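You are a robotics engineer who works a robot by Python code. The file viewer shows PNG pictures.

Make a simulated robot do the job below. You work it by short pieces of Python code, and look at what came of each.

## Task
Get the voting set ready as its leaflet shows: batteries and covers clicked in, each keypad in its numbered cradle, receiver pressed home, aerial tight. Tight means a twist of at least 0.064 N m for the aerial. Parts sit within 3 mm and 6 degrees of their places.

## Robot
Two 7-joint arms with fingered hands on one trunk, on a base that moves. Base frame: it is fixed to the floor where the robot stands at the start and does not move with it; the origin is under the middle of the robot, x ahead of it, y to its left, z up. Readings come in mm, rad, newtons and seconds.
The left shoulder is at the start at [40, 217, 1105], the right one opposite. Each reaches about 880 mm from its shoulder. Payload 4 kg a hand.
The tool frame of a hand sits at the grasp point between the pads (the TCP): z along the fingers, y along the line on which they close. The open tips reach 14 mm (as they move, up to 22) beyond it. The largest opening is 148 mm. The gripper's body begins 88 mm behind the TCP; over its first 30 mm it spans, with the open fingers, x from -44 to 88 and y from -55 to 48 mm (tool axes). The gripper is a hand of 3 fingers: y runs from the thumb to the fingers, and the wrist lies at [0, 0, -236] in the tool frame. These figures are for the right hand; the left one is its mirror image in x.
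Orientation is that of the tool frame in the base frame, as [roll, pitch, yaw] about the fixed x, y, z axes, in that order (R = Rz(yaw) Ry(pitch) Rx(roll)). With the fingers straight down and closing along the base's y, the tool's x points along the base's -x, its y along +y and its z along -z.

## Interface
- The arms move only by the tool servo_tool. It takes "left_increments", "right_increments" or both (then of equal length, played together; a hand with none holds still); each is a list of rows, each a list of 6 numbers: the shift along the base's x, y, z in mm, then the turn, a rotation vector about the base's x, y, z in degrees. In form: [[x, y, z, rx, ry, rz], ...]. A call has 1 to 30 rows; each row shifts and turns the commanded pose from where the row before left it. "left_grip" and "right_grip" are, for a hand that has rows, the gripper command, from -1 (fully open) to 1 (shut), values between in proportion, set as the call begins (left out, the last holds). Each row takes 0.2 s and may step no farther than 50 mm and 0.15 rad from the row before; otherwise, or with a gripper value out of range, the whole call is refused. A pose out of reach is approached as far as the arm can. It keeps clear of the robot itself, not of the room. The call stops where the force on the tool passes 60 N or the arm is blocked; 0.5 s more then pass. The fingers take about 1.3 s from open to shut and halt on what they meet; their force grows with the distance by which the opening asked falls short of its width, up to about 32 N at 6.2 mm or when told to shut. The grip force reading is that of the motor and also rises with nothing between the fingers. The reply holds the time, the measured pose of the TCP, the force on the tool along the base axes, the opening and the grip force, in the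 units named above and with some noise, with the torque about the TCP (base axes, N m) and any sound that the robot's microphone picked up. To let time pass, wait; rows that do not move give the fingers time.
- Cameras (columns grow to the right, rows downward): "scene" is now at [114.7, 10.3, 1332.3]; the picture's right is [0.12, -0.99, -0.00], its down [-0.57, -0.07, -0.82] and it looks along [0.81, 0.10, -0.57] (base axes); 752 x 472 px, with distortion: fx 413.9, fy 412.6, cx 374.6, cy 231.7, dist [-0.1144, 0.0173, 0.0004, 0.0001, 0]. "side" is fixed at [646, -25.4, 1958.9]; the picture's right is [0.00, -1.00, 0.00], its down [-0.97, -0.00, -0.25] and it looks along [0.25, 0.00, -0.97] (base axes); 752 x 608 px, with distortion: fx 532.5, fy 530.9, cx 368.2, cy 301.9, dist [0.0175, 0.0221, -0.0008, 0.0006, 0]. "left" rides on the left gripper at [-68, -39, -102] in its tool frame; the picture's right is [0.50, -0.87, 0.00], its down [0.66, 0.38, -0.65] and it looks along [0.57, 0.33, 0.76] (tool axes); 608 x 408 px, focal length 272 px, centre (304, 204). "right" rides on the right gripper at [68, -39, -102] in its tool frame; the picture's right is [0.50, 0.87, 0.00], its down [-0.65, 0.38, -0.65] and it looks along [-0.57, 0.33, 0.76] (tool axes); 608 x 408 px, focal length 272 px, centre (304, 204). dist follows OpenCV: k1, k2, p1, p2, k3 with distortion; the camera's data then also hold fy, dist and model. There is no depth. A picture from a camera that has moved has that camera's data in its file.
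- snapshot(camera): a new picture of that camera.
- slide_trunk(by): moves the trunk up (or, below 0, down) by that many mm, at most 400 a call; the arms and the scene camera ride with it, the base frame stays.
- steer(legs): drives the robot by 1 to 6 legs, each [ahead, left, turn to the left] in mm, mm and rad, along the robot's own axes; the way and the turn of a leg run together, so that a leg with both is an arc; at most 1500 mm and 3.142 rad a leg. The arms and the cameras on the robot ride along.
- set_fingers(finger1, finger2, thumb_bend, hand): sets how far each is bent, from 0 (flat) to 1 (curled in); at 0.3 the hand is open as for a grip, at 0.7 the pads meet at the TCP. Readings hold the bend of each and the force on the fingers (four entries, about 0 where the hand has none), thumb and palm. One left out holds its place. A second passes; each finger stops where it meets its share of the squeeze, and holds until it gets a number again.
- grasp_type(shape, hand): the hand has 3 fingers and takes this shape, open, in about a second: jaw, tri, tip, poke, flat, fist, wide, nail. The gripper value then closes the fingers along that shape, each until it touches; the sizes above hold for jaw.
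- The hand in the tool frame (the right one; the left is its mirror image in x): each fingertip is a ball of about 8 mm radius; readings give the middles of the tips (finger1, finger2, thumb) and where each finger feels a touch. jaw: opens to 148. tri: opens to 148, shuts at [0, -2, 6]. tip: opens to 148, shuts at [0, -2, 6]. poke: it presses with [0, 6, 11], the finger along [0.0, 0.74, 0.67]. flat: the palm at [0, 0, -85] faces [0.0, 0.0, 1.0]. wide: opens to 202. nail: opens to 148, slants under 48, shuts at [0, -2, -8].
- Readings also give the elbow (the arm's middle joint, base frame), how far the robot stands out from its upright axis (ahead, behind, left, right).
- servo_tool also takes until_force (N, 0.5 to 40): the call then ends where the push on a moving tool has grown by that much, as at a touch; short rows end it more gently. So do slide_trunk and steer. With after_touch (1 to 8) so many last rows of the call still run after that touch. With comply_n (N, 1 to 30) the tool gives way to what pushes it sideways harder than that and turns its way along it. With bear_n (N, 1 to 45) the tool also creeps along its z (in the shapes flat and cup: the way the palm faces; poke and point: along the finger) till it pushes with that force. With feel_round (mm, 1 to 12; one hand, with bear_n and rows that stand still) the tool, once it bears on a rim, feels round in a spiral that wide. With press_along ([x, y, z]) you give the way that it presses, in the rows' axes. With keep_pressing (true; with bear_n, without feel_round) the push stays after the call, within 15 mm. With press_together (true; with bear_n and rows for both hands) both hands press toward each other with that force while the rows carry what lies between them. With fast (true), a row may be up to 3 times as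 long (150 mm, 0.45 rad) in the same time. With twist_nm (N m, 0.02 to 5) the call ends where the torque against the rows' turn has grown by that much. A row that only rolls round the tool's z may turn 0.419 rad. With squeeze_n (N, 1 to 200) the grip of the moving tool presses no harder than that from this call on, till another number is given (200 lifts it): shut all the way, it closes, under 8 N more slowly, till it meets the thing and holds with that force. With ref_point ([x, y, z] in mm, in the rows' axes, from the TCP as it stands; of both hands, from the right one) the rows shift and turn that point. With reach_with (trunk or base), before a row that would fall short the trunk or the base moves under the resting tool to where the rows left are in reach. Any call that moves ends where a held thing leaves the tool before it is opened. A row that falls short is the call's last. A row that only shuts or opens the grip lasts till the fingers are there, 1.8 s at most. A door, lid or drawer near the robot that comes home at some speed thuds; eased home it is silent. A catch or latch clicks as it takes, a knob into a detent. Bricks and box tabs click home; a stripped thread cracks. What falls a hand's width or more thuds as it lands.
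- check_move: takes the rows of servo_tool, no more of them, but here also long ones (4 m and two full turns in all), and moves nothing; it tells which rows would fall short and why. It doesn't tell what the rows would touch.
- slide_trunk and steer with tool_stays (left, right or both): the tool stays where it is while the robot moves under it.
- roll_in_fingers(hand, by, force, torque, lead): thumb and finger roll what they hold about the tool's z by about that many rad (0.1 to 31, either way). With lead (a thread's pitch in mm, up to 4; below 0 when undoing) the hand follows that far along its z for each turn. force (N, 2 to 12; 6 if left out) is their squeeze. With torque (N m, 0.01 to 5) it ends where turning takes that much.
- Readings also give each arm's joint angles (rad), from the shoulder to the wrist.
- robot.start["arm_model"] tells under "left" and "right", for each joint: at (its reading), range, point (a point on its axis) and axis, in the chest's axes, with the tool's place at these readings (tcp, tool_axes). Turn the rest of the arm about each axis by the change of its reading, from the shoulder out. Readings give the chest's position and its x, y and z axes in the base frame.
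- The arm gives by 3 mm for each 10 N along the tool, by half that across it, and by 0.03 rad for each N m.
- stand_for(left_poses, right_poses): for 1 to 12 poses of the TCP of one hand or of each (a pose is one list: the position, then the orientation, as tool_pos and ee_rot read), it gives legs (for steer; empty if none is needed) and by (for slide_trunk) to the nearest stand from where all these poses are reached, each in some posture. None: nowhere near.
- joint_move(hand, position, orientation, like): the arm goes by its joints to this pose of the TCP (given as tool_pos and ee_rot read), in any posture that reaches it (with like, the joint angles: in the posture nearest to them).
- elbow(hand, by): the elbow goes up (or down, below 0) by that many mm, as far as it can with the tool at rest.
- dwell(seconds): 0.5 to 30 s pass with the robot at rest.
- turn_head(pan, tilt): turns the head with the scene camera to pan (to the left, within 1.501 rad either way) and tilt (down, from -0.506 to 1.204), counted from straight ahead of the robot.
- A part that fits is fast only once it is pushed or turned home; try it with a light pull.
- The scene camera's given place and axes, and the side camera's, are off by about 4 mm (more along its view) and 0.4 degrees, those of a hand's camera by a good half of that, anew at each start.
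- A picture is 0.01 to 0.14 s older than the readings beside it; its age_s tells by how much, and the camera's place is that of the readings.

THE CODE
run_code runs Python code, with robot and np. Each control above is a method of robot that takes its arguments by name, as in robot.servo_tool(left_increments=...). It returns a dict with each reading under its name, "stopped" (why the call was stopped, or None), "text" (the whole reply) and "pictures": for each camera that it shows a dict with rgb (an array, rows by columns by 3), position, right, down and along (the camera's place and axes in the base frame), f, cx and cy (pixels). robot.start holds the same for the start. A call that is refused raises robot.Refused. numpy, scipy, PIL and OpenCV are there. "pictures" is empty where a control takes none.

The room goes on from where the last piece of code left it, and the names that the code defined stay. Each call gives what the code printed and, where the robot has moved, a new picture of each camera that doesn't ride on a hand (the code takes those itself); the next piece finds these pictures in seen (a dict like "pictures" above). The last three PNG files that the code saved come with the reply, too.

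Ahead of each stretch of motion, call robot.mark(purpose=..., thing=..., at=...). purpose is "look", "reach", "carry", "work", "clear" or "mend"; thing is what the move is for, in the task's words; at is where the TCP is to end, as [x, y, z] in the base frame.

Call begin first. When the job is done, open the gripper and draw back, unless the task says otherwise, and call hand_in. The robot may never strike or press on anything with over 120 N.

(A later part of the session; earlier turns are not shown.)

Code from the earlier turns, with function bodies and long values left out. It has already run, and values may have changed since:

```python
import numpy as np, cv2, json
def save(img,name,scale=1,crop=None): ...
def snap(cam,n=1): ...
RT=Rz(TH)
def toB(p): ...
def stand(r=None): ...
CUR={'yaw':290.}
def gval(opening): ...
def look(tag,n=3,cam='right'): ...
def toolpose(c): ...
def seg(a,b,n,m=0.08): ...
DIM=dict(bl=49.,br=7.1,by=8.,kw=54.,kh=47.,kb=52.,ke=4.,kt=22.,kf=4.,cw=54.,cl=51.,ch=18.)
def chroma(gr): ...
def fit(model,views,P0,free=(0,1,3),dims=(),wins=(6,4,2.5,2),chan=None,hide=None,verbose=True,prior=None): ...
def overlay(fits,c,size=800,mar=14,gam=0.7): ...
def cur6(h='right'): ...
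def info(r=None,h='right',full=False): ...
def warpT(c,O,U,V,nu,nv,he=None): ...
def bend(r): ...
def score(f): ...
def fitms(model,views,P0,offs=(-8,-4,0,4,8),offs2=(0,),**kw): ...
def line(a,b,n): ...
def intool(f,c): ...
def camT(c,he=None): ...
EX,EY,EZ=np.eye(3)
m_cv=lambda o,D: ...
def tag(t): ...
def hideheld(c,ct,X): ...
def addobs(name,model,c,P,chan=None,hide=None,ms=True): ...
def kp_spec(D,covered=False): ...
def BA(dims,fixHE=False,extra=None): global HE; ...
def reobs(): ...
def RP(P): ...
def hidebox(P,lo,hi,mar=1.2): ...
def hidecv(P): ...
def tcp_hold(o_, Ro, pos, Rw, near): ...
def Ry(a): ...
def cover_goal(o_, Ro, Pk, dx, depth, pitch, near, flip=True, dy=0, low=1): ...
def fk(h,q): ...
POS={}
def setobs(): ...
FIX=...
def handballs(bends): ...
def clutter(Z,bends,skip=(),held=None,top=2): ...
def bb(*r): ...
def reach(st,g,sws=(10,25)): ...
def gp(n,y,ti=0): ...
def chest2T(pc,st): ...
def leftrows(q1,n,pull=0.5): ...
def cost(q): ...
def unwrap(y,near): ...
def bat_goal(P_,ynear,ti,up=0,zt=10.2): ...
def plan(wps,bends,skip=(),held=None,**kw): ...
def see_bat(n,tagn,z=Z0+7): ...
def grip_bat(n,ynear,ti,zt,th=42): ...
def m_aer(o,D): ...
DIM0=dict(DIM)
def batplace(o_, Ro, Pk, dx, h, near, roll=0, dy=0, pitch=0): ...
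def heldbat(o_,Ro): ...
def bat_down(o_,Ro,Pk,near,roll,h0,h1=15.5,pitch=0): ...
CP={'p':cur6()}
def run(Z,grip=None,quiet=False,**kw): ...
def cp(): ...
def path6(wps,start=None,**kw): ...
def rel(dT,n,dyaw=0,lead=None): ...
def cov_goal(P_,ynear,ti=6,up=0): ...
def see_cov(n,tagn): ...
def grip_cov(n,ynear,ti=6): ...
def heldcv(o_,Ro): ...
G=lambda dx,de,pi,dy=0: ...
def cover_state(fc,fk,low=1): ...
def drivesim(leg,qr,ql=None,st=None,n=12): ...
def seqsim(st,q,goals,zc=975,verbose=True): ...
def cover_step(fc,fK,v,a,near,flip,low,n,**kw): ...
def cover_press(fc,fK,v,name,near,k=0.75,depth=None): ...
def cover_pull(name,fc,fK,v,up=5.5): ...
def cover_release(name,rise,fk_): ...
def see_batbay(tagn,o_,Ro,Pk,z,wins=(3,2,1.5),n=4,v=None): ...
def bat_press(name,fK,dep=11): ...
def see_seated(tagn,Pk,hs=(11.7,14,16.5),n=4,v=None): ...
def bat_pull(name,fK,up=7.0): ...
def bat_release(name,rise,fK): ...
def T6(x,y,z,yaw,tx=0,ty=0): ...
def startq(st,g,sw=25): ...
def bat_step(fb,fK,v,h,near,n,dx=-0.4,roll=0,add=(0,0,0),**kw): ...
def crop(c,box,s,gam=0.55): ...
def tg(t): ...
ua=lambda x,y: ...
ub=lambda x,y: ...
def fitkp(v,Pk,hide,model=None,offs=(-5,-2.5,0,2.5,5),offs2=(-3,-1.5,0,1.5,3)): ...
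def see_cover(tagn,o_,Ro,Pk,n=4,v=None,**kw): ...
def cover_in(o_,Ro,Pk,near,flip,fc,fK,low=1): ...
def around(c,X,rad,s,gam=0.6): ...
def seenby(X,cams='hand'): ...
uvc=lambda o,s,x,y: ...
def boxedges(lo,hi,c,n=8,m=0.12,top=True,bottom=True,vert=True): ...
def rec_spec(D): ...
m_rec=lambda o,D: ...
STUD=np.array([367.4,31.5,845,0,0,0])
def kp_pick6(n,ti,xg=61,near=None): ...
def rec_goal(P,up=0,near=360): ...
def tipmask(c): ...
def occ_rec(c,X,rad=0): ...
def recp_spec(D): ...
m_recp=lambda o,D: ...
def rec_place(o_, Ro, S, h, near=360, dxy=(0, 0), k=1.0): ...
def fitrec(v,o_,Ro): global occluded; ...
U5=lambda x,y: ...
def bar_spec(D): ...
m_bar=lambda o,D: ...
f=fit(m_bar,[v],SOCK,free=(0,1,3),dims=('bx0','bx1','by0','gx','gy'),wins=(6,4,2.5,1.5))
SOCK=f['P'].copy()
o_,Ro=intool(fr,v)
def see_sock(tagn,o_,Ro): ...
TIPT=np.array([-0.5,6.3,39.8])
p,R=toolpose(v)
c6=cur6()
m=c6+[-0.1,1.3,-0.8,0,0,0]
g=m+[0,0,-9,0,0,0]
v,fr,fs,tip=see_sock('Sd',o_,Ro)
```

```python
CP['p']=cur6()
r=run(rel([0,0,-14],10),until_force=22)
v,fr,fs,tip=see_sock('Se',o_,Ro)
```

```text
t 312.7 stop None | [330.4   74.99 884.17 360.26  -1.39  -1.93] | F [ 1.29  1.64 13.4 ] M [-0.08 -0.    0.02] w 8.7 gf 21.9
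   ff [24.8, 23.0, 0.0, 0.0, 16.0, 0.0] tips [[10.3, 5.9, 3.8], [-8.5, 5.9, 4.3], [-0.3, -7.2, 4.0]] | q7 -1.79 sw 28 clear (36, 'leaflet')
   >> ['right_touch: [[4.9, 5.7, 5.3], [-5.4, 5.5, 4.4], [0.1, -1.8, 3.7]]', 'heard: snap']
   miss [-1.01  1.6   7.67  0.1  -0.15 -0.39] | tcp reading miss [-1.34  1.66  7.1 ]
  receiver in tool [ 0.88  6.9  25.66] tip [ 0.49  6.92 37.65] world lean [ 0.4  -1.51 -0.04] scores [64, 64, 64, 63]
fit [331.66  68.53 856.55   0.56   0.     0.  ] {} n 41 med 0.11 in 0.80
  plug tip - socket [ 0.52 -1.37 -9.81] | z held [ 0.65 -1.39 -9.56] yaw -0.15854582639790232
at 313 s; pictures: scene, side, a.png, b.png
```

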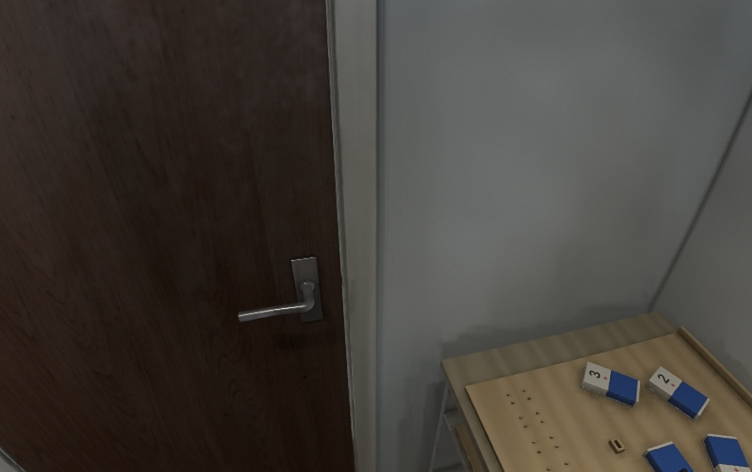

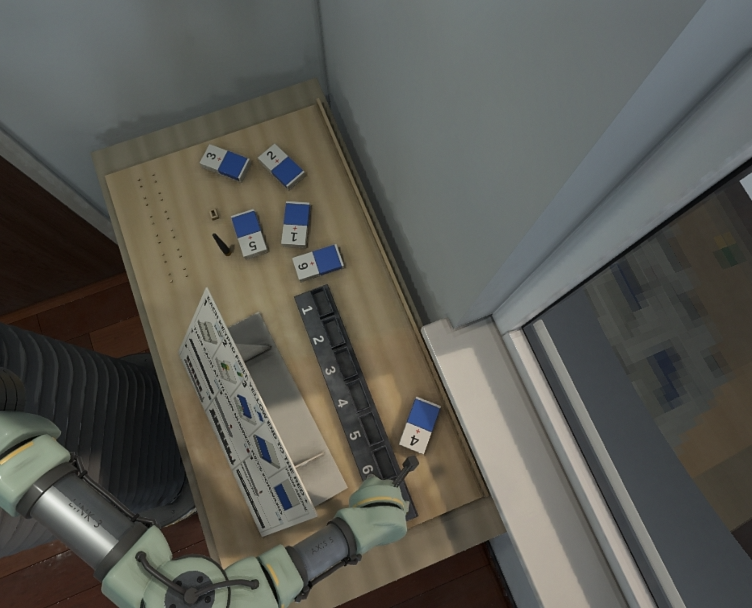

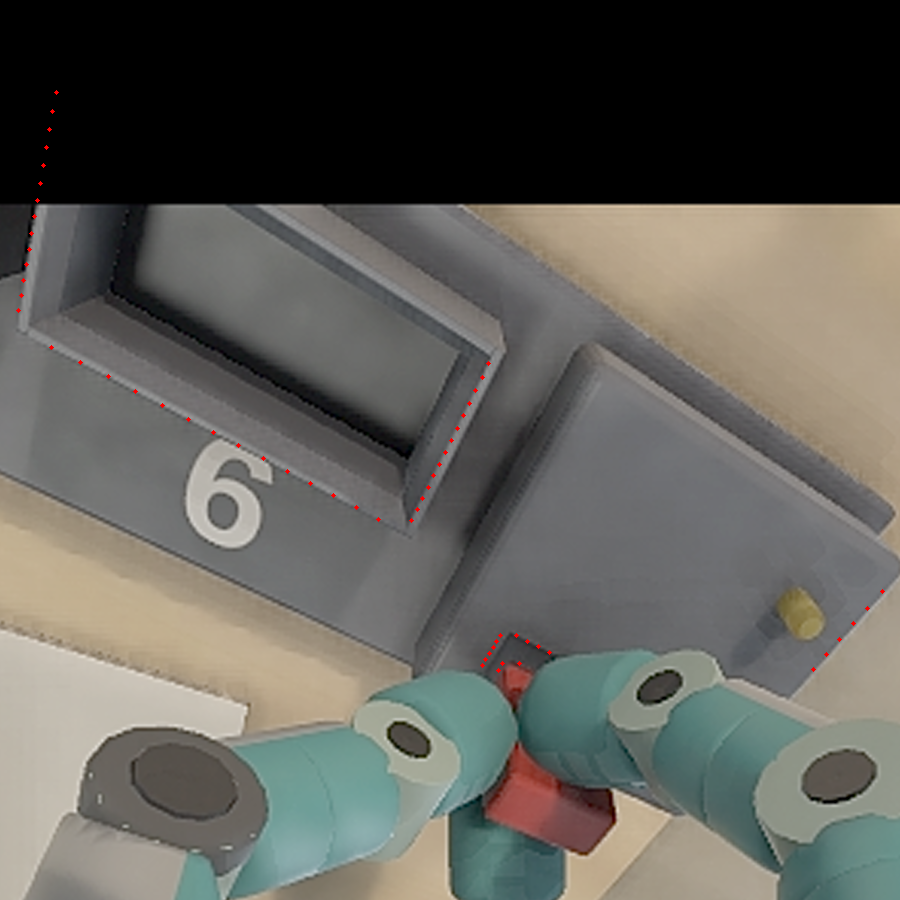

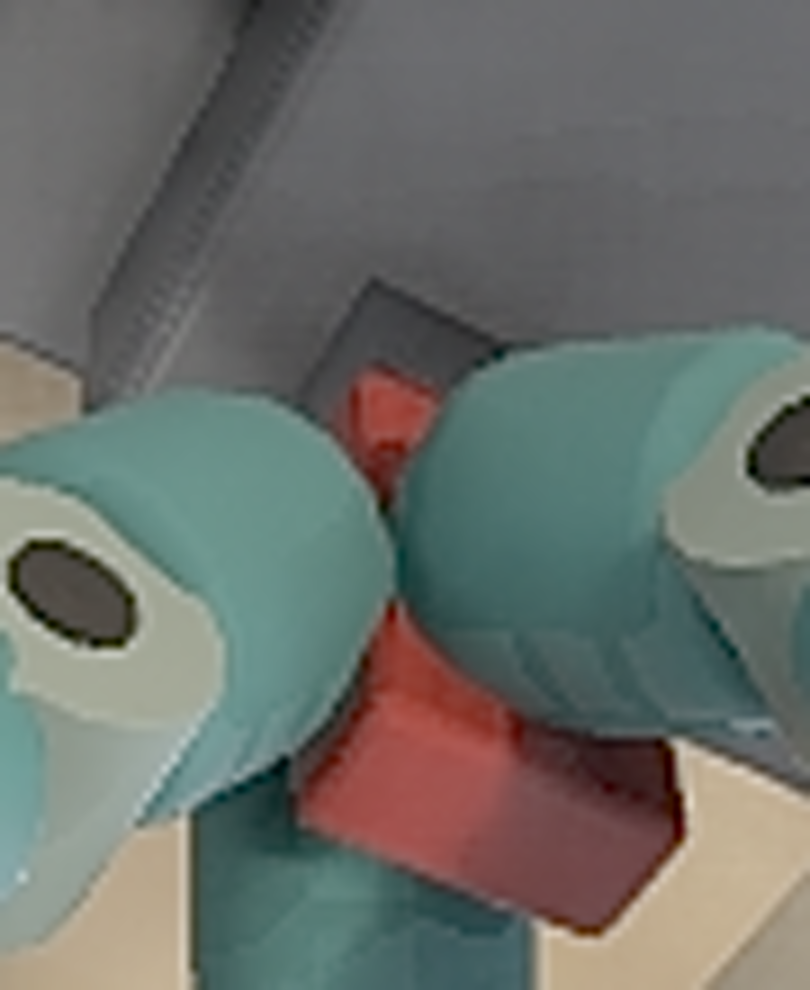

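```python
robot.mark(purpose='work',thing='receiver (light pull)',at=toB(cur6()[:3]+[0,0,2]).tolist())
c6=cp();print(c6);g=c6.copy();g[2]=885.6
Z=np.vstack([line(c6,g,4),g[None],g[None]]);r=run(Z)
print(np.array(r['right_mean force'])@RT if 'right_mean force' in r else None)
```

```text
[331.29  73.56 876.84 360.17  -1.26  -1.57]
t 314.0 stop None | [331.76  75.24 884.57 360.25  -1.27  -1.49] | F [ 0.15 -0.7  -2.6 ] M [ 0.02 -0.01  0.02] w 8.8 gf 22.0
   ff [22.5, 21.8, 0.0, 0.0, 13.1, 0.0] tips [[10.3, 5.9, 3.8], [-8.5, 5.9, 4.3], [-0.3, -7.2, 4.0]] | q7 -1.79 sw 29 clear (40, 'leaflet')
   >> ['right_mean force: [-0.18, -0.89, -1.98]', 'right_touch: [[5.5, 6.0, 5.1], [-3.6, 6.4, 3.9], [0.1, -2.7, 4.4]]']
   miss [ 0.47  1.68 -1.03  0.09 -0.01  0.08] | tcp reading miss [-0.03  1.24 -0.4 ]
[ 0.76 -0.49 -1.98]
at 314 s; pictures: scene, side
```

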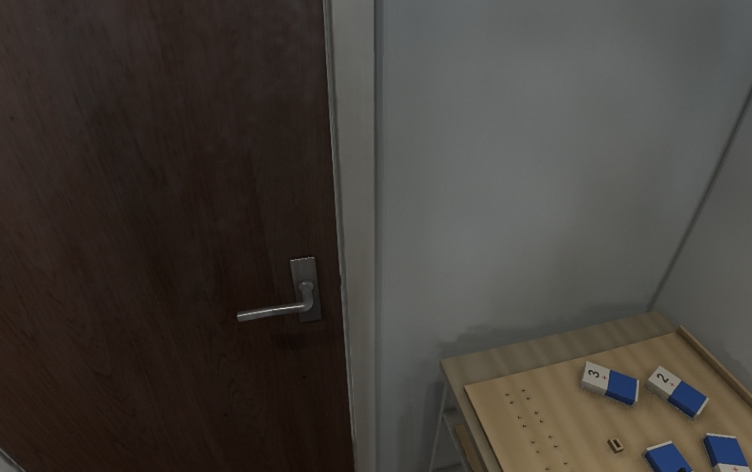

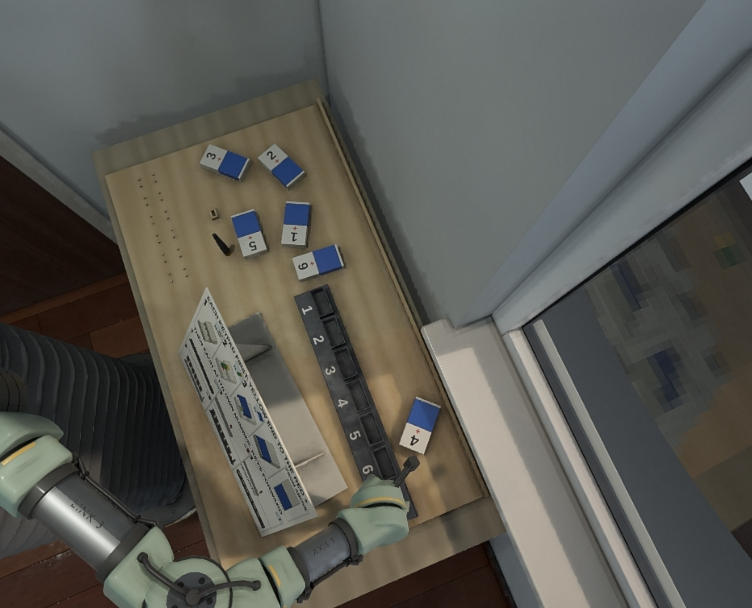

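```python
robot.mark(purpose='clear',thing='receiver',at=toB(cur6()[:3]+[0,0,60]).tolist())
c6=cp();g=c6+[0,0,-0.6,0,0,0];run(np.array([c6,g,g,g]),grip=gval(50))
v=look('Sf',6)
f=fitms(m_rec,[v],np.array([331.7,66.3,858,0.5,0,0]),offs=(-2,0,2),offs2=(-2,0,2),free=(0,1,2,3,4,5),wins=(3,2,1.5),chan=chroma)
fs=fitms(m_bar,[v],SOCK,offs=(-2,0,2),offs2=(-2,0,2),free=(0,1,2,3),hide=hidebox(f['P'],[-5,-10,-2],[5,10,34],0.6),wins=(3,2,1.5));print('body bottom - socket top',f['P'][:3]-fs['P'][:3],f['P'][3:])
save(crop(v,(264,110,354,220),8,0.55),'a.png')
AER=np.array([202.6,687.3,812,0,0,0.])
ims=[]
for t in['K5e','C4g','B2carry2','F3a','C4a','B3a']:
    c=tg(t);ct=camT(c);d=AER[:2]-ct['position'][:2];d/=np.linalg.norm(d);U=np.array([d[1],-d[0],0])
    im,ok=warpT(c,AER[:3]-U*20+[0,0,135],U*0.2,[0,0,-0.2],200,700);im=(255*(im.clip(0,255)/255)**0.5).astype(np.uint8)
    for z in range(0,131,10):cv2.line(im,(0,int((135-z)*5)),(12,int((135-z)*5)),(255,0,0),1)
    ims.append(im)
save(np.hstack(ims),'b.png')
```

```text
t 315.8 stop None | [331.85  75.83 884.99 360.26  -1.24  -1.54] | F [-0.09  0.04 -0.8 ] M [-0.03  0.03 -0.01] w 49.7 gf 0.1
   ff [0.0, 0.1, 0.0, 0.1, 0.0, 0.0] tips [[27.9, 16.5, 5.4], [-29.1, 15.5, 6.2], [-0.3, -32.8, 6.8]] | q7 -1.79 sw 29 clear (40, 'leaflet')
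   >> ['right_mean force: [-0.33, -0.15, 0.45]']
   miss [ 0.54  2.13 -0.01  0.08  0.02  0.02] | tcp reading miss [1.29 0.67 0.59]
fit [333.52  68.37 857.86   0.1    0.03   0.05] {} n 56 med 0.05 in 0.96
fit [332.58  67.66 855.53   0.56   0.     0.  ] {} n 59 med 0.19 in 0.92
body bottom - socket top [0.94 0.71 2.33] [0.1  0.03 0.05]
at 316 s; pictures: scene, side, a.png, b.png
```

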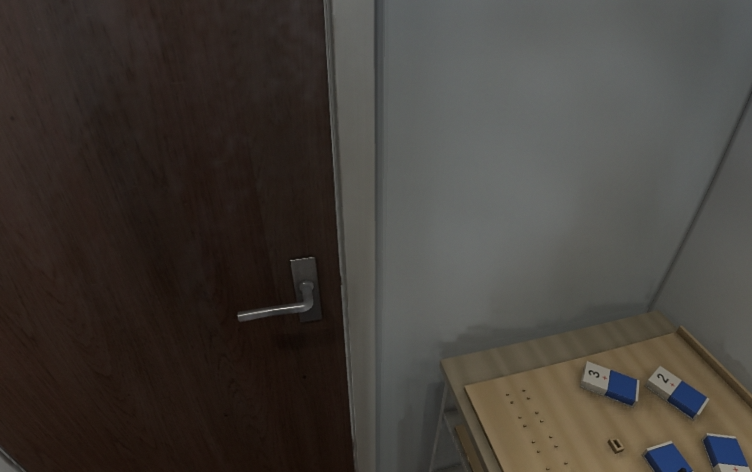

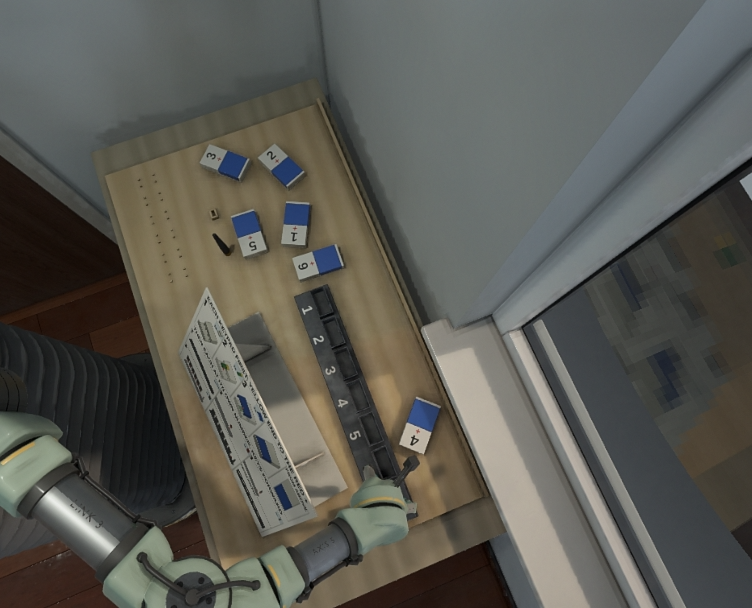

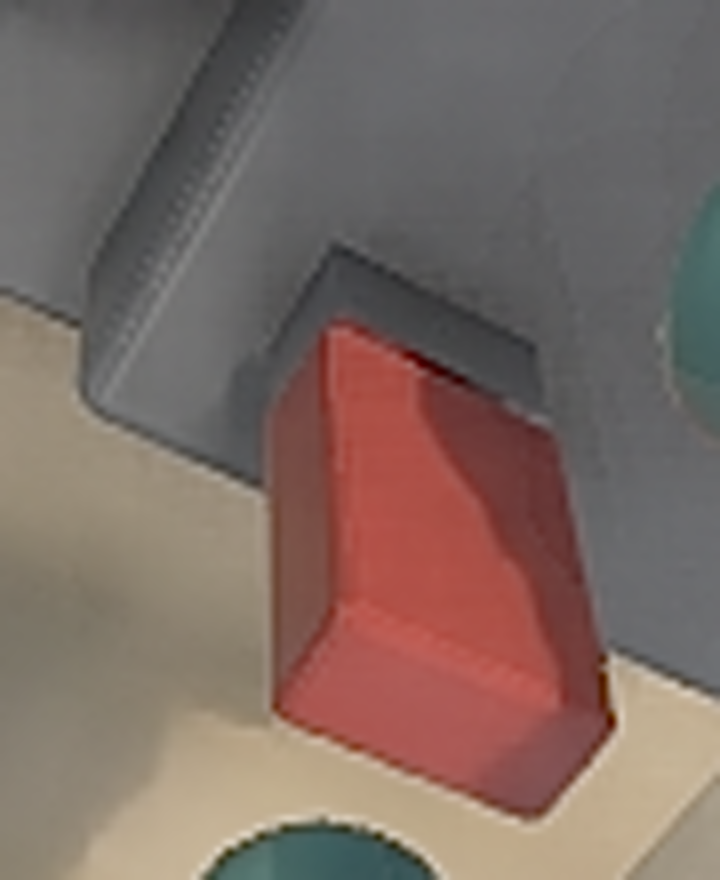

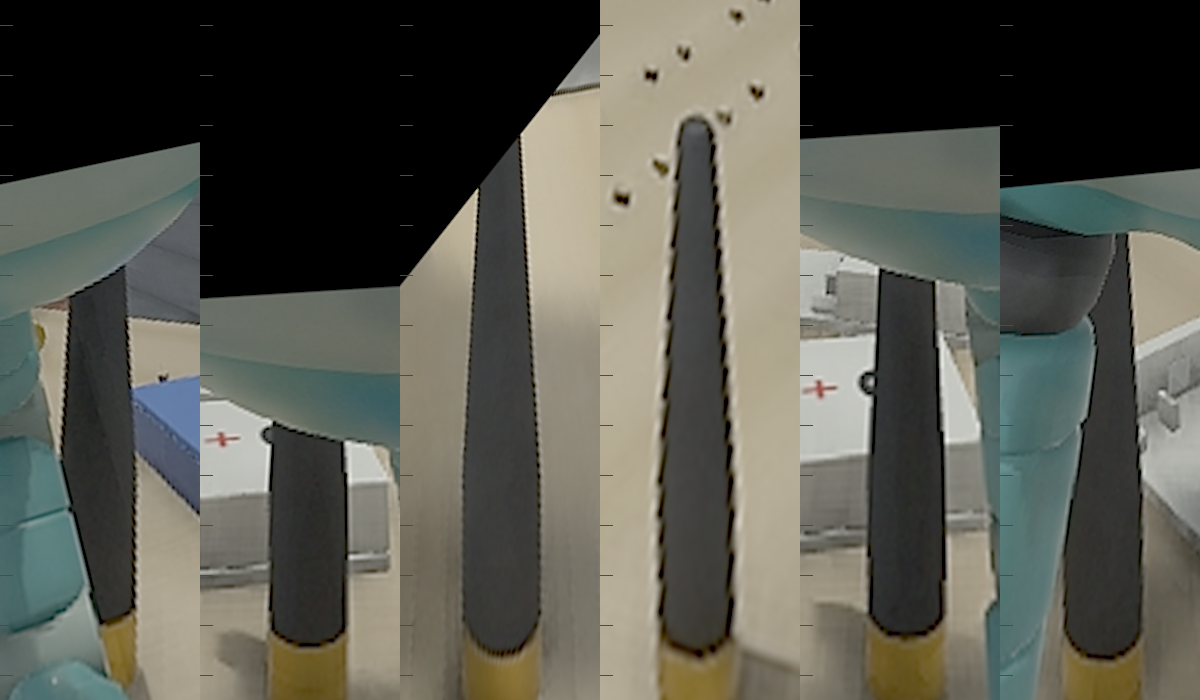

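```python
new=dict(ur=3.2,uh=10.5);DIM.update(new);DIM0.update(new)
def arc(r_,z,aa):return np.c_[r_*np.cos(aa),r_*np.sin(aa),np.full(len(aa),z),-np.sin(aa),np.cos(aa),np.zeros(len(aa))]
def m_stud(o,D):
    a0=np.arctan2(o[1],o[0]);E=[];r_=D['ur']
    for s_ in(-1,1):
        u=np.array([np.cos(a0+s_*np.pi/2),np.sin(a0+s_*np.pi/2),0]);E.append(seg(u*r_,u*r_+EZ*D['uh'],5,.1))
    E+=[arc(r_,0,a0+np.linspace(-1.2,1.2,7)),arc(r_-0.15,D['uh']-0.1,a0+np.pi+np.linspace(-1.2,1.2,7))];return np.vstack(E)
offs=[]
for t in['Sa','Sb','Sc','Sd','Sf']:
    c=tg(t);fb_=fitms(m_bar,[c],SOCK,offs=(-1.5,0,1.5),offs2=(-1.5,0,1.5),free=(0,1,2,3),wins=(3,2,1.5),hide=hidebox(np.r_[331.7,66.3,850,0,0,0],[-6,-11,6],[6,11,45],0.6) if t!='Sa' else None)
    P=fb_['P'].copy();P[:3]+=[36.5,-34,-11];f=fit(m_stud,[c],P,free=(0,1),dims=('ur','uh'),wins=(3,2,1.5),chan=chroma,verbose=False);offs.append(np.r_[RP(fb_['P']).T@(f['P'][:3]-fb_['P'][:3]),f['D']['ur'],f['D']['uh']]);print(t,offs[-1],f['P'][:3])
save(overlay(f,c,500,6),'a.png')
DIM.update(az0=12,az1=40,ah=109,ar0=7.6,ar1=7.55,ar2=3.6)
for t in['F3a','C4a','B2carry2','C4g','K5e']:
    f=fitms(m_aer,[tg(t)],AER,offs=(-2,0,2),offs2=(-2,0,2),free=(0,1),dims=('ar0','ar1','ar2','az1'),wins=(3,2,1.5))
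f=fitms(m_aer,[tg('F3a')],AER,offs=(-2,0,2),offs2=(-2,0,2),free=(0,1),wins=(3,2,1.5));save(overlay(f,tg('F3a'),700,6),'b.png')
```

```text
fit [331.75  66.08 856.21   0.57   0.     0.  ] {} n 97 med 0.08 in 0.99
Sa [ 35.67 -35.77 -11.     3.01   7.62] [367.77  30.67 845.21]
fit [331.92  65.49 856.62   0.45   0.     0.  ] {} n 50 med 0.15 in 0.96
Sb [ 35.88 -35.62 -11.     2.97   8.72] [368.08  30.15 845.62]
fit [331.35  67.11 854.92   0.46   0.     0.  ] {} n 54 med 0.12 in 0.96
Sc [ 35.82 -35.53 -11.     2.97   8.59] [367.46  31.87 843.92]
fit [332.44  66.1  855.55   0.41   0.     0.  ] {} n 52 med 0.17 in 0.94
Sd [ 35.87 -35.52 -11.     2.98   8.9 ] [368.56  30.84 844.55]
fit [332.57  67.67 855.56   0.54   0.     0.  ] {} n 57 med 0.18 in 0.91
Sf [ 20.55 -39.98 -11.    18.    10.51] [353.5   27.88 844.56]
fit [202.1  686.58 812.     0.     0.     0.  ] {'ar0': 7.86, 'ar1': 7.78, 'ar2': 3.76, 'az1': 39.36} n 82 med 0.1 in 0.91
fit [204.57 685.65 812.     0.     0.     0.  ] {'ar0': 7.9, 'ar1': 8.01, 'ar2': 3.94, 'az1': 39.03} n 69 med 0.11 in 0.94
fit [202.25 685.84 812.     0.     0.     0.  ] {'ar0': 8.15, 'ar1': 7.91, 'ar2': 3.86, 'az1': 39.05} n 79 med 0.13 in 0.91
fit [200.71 686.06 812.     0.     0.     0.  ] {'ar0': 7.89, 'ar1': 7.89, 'ar2': 2.27, 'az1': 39.98} n 54 med 0.12 in 0.91
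fit [198.31 685.27 812.     0.     0.     0.  ] {'ar0': 8.04, 'ar1': 7.96, 'ar2': 4.01, 'az1': 39.95} n 42 med 0.08 in 0.95
fit [202.9  685.66 812.     0.     0.     0.  ] {} n 82 med 0.21 in 0.90
at 316 s; pictures: a.png, b.png
```

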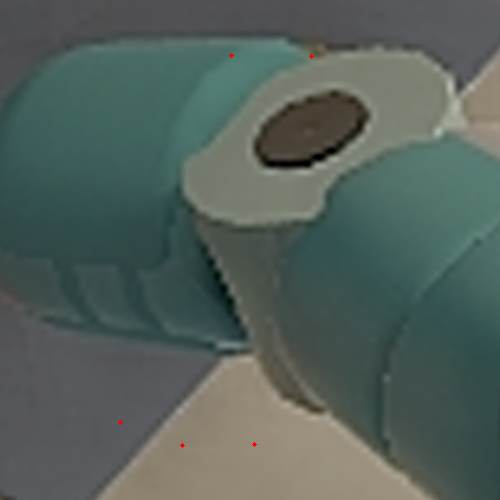

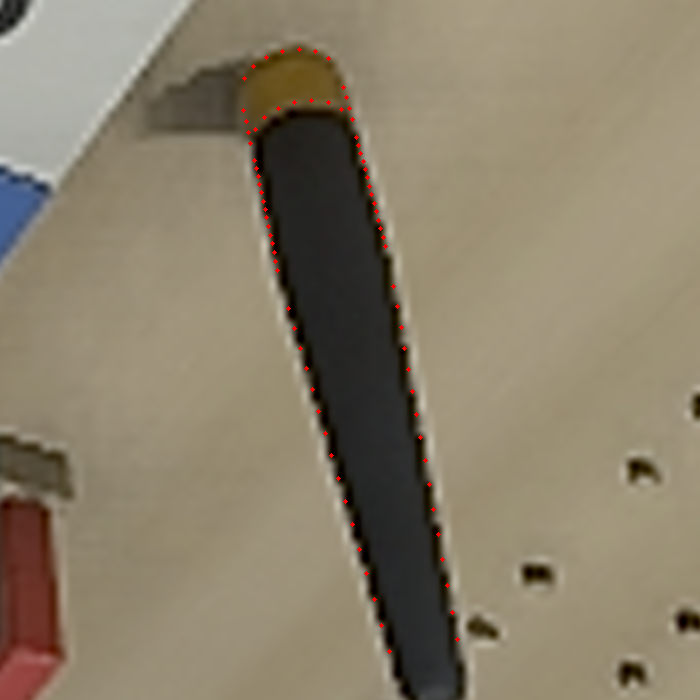

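```python
print(DIM);print(FIX);print(POS);print(cp(),CUR)
```

```text
{'bl': 48.6920007246575, 'br': 7.016563789645347, 'by': 8.221181535964977, 'kw': 53.8, 'kh': 46.9, 'kb': 51.6, 'ke': 4.8, 'kt': 22.0, 'kf': 4.7, 'cw': 53.420440551565854, 'cl': 50.699713948506776, 'ch': 17.11404226587001, 'kc': 1.3, 'kz': 0.5, 'px': 8.45, 'pl': 4.510215612965476, 'pw': 0.9105250242628329, 'cc': 0.5039491493668553, 'ck': 2.260859425751243, 'az0': 12, 'az1': 40, 'ah': 109, 'ar0': 7.6, 'ar1': 7.55, 'ar2': 3.6, 'rx': 4.8, 'ry': 9.6, 'rh': 33.5, 'rc': 1.2, 'qx': 2.3, 'qy': 6.0, 'ql': 12.0, 'sx': 5.1, 'sy': 8.85, 'sh': 11.0, 'bx0': np.float64(-17.44761978133116), 'bx1': 52.5, 'by0': np.float64(-50.24361863673374), 'by1': 19.0, 'bc': 1.5, 'gx': np.float64(29.88091723984123), 'gy': np.float64(64.39176767685638), 'gz': -7.5, 'gw': 16.0, 'gl': 31.0, 'ur': 3.2, 'uh': 10.5}
{'lip': (array([0., 0., 0., 0., 0., 0.]), [522, 0, 800], [531, 975, 842]), 'barplate': (array([0., 0., 0., 0., 0., 0.]), [308, 12, 812], [387, 531, 823]), 'cradles': (array([0., 0., 0., 0., 0., 0.]), [344, 98, 812], [378, 523, 849]), 'block': (array([0., 0., 0., 0., 0., 0.]), [310, 14, 812], [386, 86, 845]), 'aerial': (array([202.6, 687.3, 812. ,   0. ,   0. ,   0. ]), [-6.5, -6.5, 0], [6.5, 6.5, 118]), 'strut': (array([0., 0., 0., 0., 0., 0.]), [100, 436, 812], [226, 446, 930]), 'holder': (array([201., 786., 812.,   0.,   0.,   0.]), [-8, -12, 0], [8, 12, 11]), 'socket': (array([331.3,  66.5, 845. ,   0. ,   0. ,   0. ]), [-5.3, -9, 0], [5.3, 9, 11]), 'stud': (array([367.4,  31.5, 845. ,   0. ,   0. ,   0. ]), [-3.3, -3.3, 0], [3.3, 3.3, 11])}
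{'K5': array([263.54, 732.25, 812.  , -91.65,   0.  ,   0.  ]), 'K1': array([377.36, 709.78, 812.  , 245.11,   0.  ,   0.  ]), 'K6': array([406.56, 582.72, 812.  , 177.68,   0.  ,   0.  ]), 'K3': array([281.56, 879.71, 812.  , 136.98,   0.  ,   0.  ]), 'K2': array([391.62, 823.1 , 812.  , 113.09,   0.  ,   0.  ]), 'K4': array([474.3 , 189.81, 812.  , 227.42,   0.  ,   0.  ])}
[331.64  74.19 885.11 360.21  -1.25  -1.55] {'yaw': np.float64(360.261678906119)}
at 316 s; pictures: none, as the robot has not moved
```

```python
c=look('now');save(crop(c,(0,0,608,408),1.6,0.7),'a.png')
s=snap('side',3);save(crop(s,(0,0,752,608),1.5,0.7),'b.png')
s2=snap('scene',3);save(crop(s2,(0,0,752,472),1.5,0.7),'c.png')
info();print(stand())
```

```text
t 315.8 stop None | [331.85  75.83 884.99 360.26  -1.24  -1.54] | F [-0.09  0.04 -0.8 ] M [-0.03  0.03 -0.01] w 49.7 gf 0.1
   ff [0.0, 0.1, 0.0, 0.1, 0.0, 0.0] tips [[27.9, 16.5, 5.4], [-29.1, 15.5, 6.2], [-0.3, -32.8, 6.8]] | q7 -1.79 sw 29 clear (40, 'leaflet')
   >> ['right_mean force: [-0.33, -0.15, 0.45]']
(np.float64(-313.15181752394324), np.float64(439.34244560319036), np.float64(69.85806308503889), np.float64(1282.9))
at 316 s; pictures: a.png, b.png, c.png
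```

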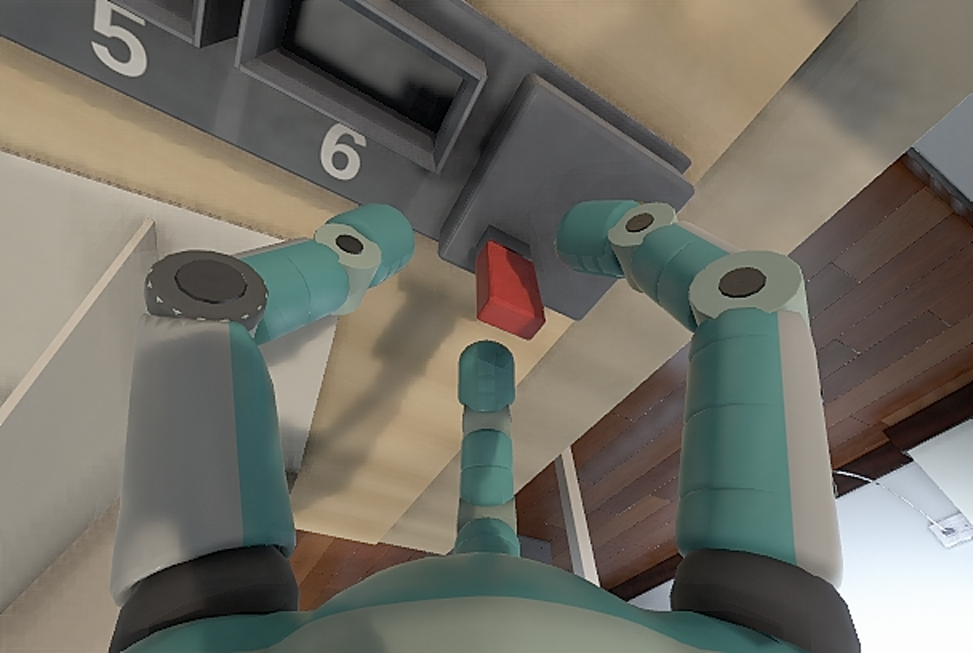

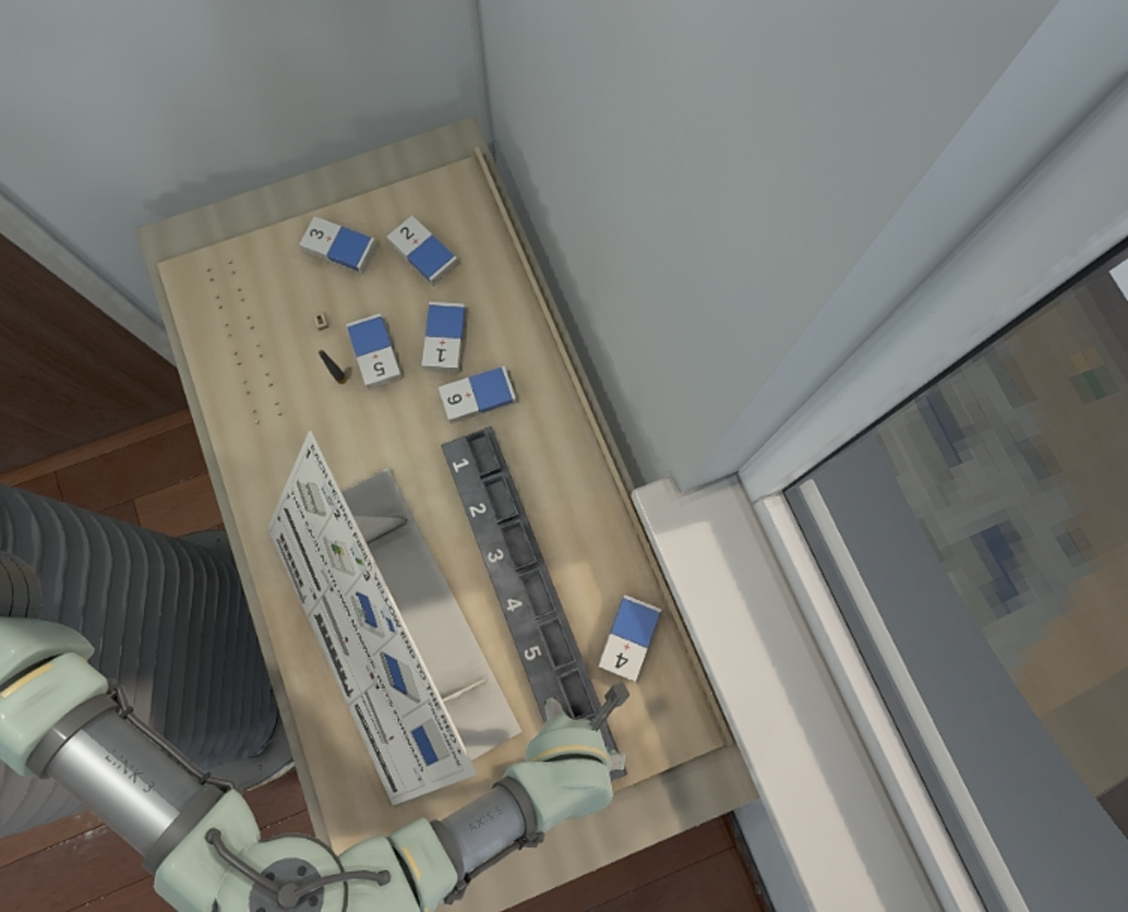

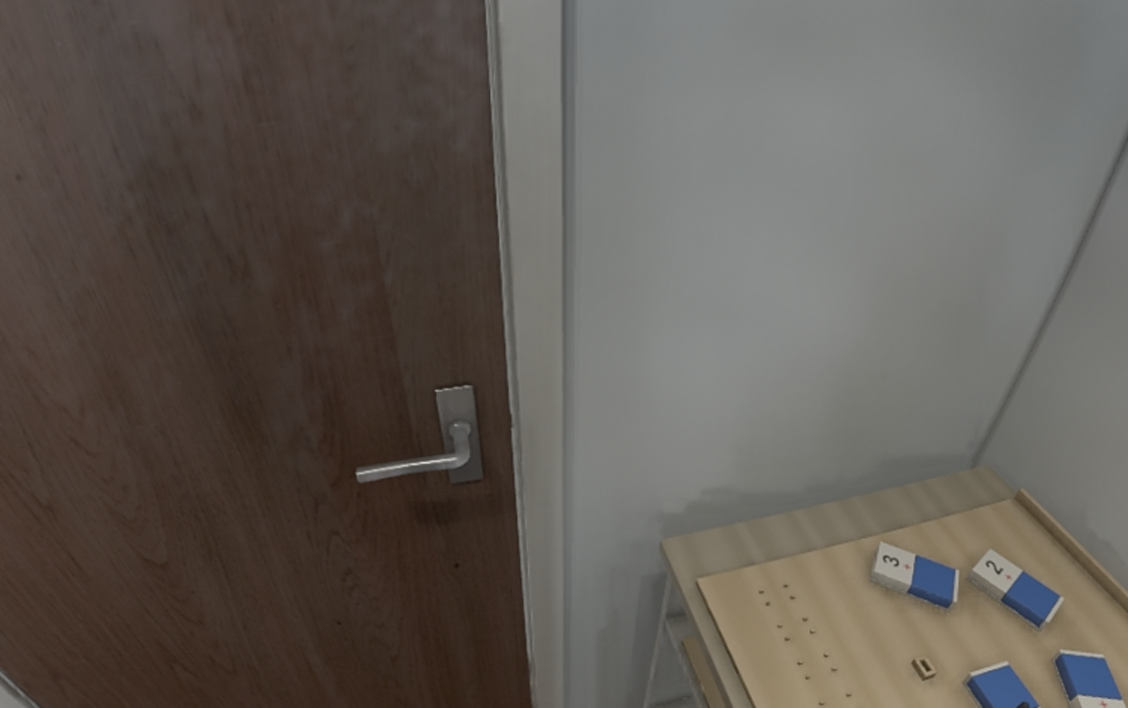

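```python
FIX['receiver']=(np.array([331.7,66.3,856,0,0,0.]),[-4.8,-9.6,0],[4.8,9.6,35.5]);setobs()
DIM.update(ar0=7.9,ar1=7.9,ar2=3.85,az1=39.5);DIM0.update(ar0=7.9,ar1=7.9,ar2=3.85,az1=39.5)
print(AER,STUD,SOCK)
c0=cp()
wps=[T6(c0[0],c0[1],925,360.2),T6(350,100,975,360),T6(372,200,975,362),T6(375,540,975,378),T6(320,675,972,386),T6(202.3,686.2,958,390)]
Z=plan(wps,bb(33,33,33))
print(len(Z));print(np.round(Z[:6],1))
print(clutter(Z[:6],bb(33,33,33),top=4))
```

```text
[202.6 687.3 812.    0.    0.    0. ] [367.4  31.5 845.    0.    0.    0. ] [331.68  66.05 856.     0.56   0.     0.  ]
  sim sw=None: rows 22 maxerr 0.0 minclear 41 leaflet @row 0; end q [ 1.25  1.24 -1.48  1.93 -2.26  1.7  -0.7 ] sw 4 q7 range -1.81..-0.70
  clutter [('receiver', 14.1, 0, 35), ('aerial', 21.7, 19, 53), ('socket', 25.0, 0, 35)]
  check: every row is in reach
23
[[331.6  74.2 885.1 360.2  -1.3  -1.6]
 [331.7  74.3 888.4 360.2  -1.2  -1.4]
 [332.9  75.9 907.6 360.2  -0.7  -0.8]
 [339.3  85.9 941.3 360.1  -0.1  -0.2]
 [350.2 109.9 967.  360.3  -0.   -0. ]
 [360.1 146.8 974.4 361.   -0.   -0. ]]
[('receiver', 14.1, 1, 35), ('cradles', 22.4, 0, 53), ('socket', 22.6, 0, 35), ('stud', 24.0, 0, 17)]
at 316 s; pictures: scene, side
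```

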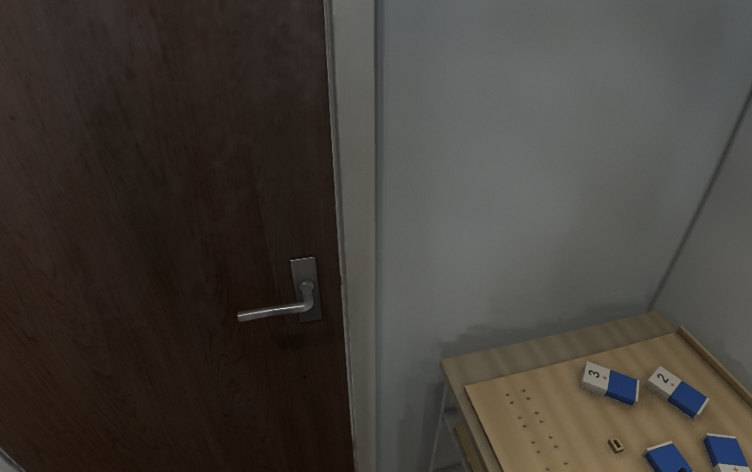

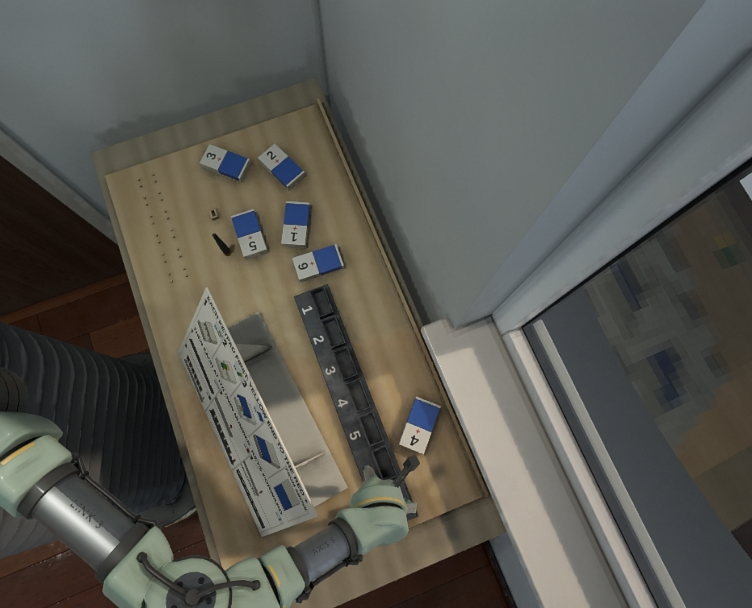

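```python
robot.mark(purpose='reach',thing='aerial',at=toB(np.array([202.3,686.2,867])).tolist())
r=run(Z)
v=look('Aa',4);save(crop(v,(0,0,608,408),1.6,0.7),'a.png')
f=fitms(m_aer,[v],[202.3,686.2,812.5,0,0,0],offs=(-4,-2,0,2,4),offs2=(-4,-2,0,2,4),free=(0,1),wins=(3,2));print(score(f))
save(overlay(f,v),'b.png')
```

```text
t 321.2 stop None | [202.63 686.76 959.52 389.95   0.22  -0.03] | F [ 0.48 -0.41  1.2 ] M [ 0.   -0.02  0.  ] w 49.8 gf 0.1
   ff [0.0, 0.0, 0.0, 0.0, 0.1, 0.0] tips [[27.9, 16.5, 5.4], [-29.1, 15.5, 6.2], [-0.3, -32.8, 6.8]] | q7 -0.69 sw 4 clear (100, 'leaflet')
   miss [ 0.33  0.56  1.52 -0.05  0.22 -0.03] | tcp reading miss [0.06 1.06 1.2 ]
fit [200.72 685.34 812.5    0.     0.     0.  ] {} n 82 med 0.12 in 0.91
74.98012
at 321 s; pictures: scene, side, a.png, b.png
```

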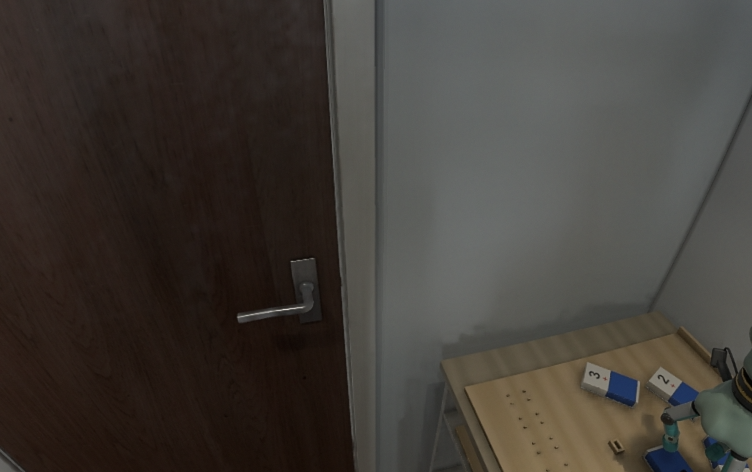

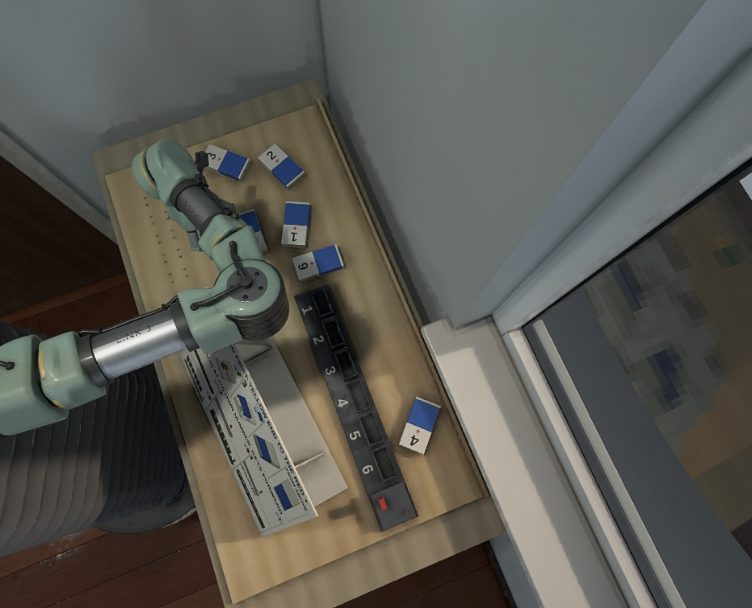

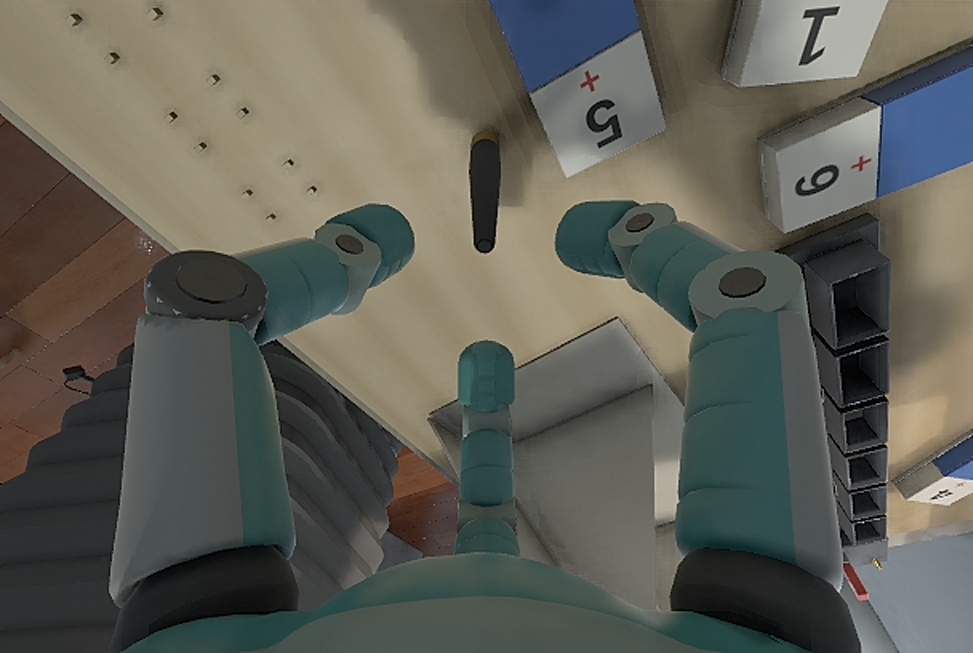

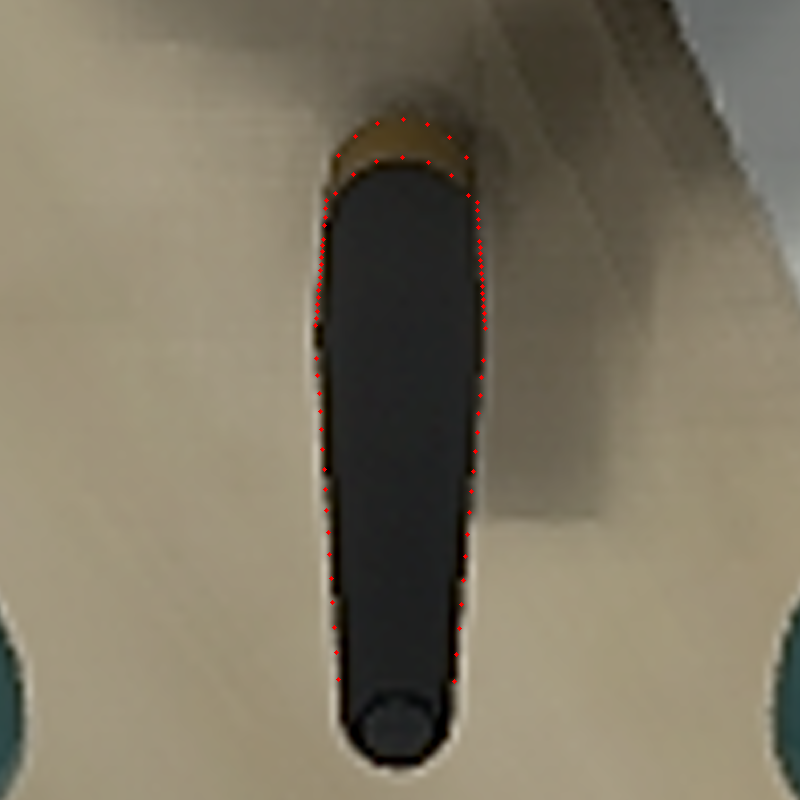

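```python
_m_aer0=m_aer
def m_aer(o,D):
    E=_m_aer0(o,D);a0=np.arctan2(o[1],o[0])
    if o[2]>D['ah']:E=np.vstack([E,arc(D['ar2'],D['ah'],a0+np.pi+np.linspace(-1.2,1.2,7))])
    return E
f=fit(m_aer,[v],f['P'],free=(0,1),dims=('ah','ar2','az0'),wins=(2,1.5));
A=f['P'].copy();c6=cur6();print(c6,cp())
d=A[:2]-c6[:2];print(d)
g=cp();g[:2]=A[:2];g[2]=882;g[3]=390;g[4:]=0
Z=path6([T6(g[0],g[1],945,390),g],v=25);print(np.round(Z,1))
r=run(Z,grip=gval(32))
v=look('Ab',4);save(crop(v,(0,0,608,408),1.6,0.7),'a.png')
f=fitms(m_aer,[v],A,offs=(-2,0,2),offs2=(-2,0,2),free=(0,1),wins=(3,2));print(score(f),intool(f,v))
save(overlay(f,v),'b.png')
```

```text
fit [201.07 685.93 812.5    0.     0.     0.  ] {'ah': 109.57, 'ar2': 3.91, 'az0': 14.74} n 89 med 0.13 in 0.96
[202.63 686.76 959.52 389.95   0.22  -0.03] [202.32 686.28 958.14 389.99   0.02  -0.  ]
[-1.55 -0.83]
[[202.3 686.3 958.1 390.    0.   -0. ]
 [202.2 686.2 956.  390.    0.   -0. ]
 [201.5 686.1 943.6 390.    0.   -0. ]
 [201.1 685.9 920.1 390.    0.   -0. ]
 [201.1 685.9 896.6 390.    0.   -0. ]
 [201.1 685.9 884.1 390.    0.    0. ]
 [201.1 685.9 882.  390.    0.    0. ]]
t 322.7 stop None | [199.37 684.86 880.54 389.88   0.1   -0.08] | F [ 0.74  0.25 -0.2 ] M [-0.01  0.06  0.  ] w 32.8 gf 0.1
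   ff [0.0, 0.1, 0.0, 0.0, 0.0, 0.0] tips [[20.2, 12.1, 5.7], [-20.0, 11.8, 5.6], [0.5, -24.3, 5.0]] | q7 -0.60 sw 9 clear (48, 'leaflet')
   miss [-1.7  -1.07 -1.46 -0.12  0.1  -0.08] | tcp reading miss [-0.16 -1.54 -0.6 ]
fit [200.41 685.85 812.5    0.     0.     0.  ] {} n 89 med 0.13 in 0.88
79.18043 (array([ 1.26, -0.29, 68.04]), array([[ 0.87,  0.5 ,  0.  ],
       [ 0.5 , -0.87, -0.  ],
       [ 0.  ,  0.  , -1.  ]]))
at 323 s; pictures: scene, side, a.png, b.png
```

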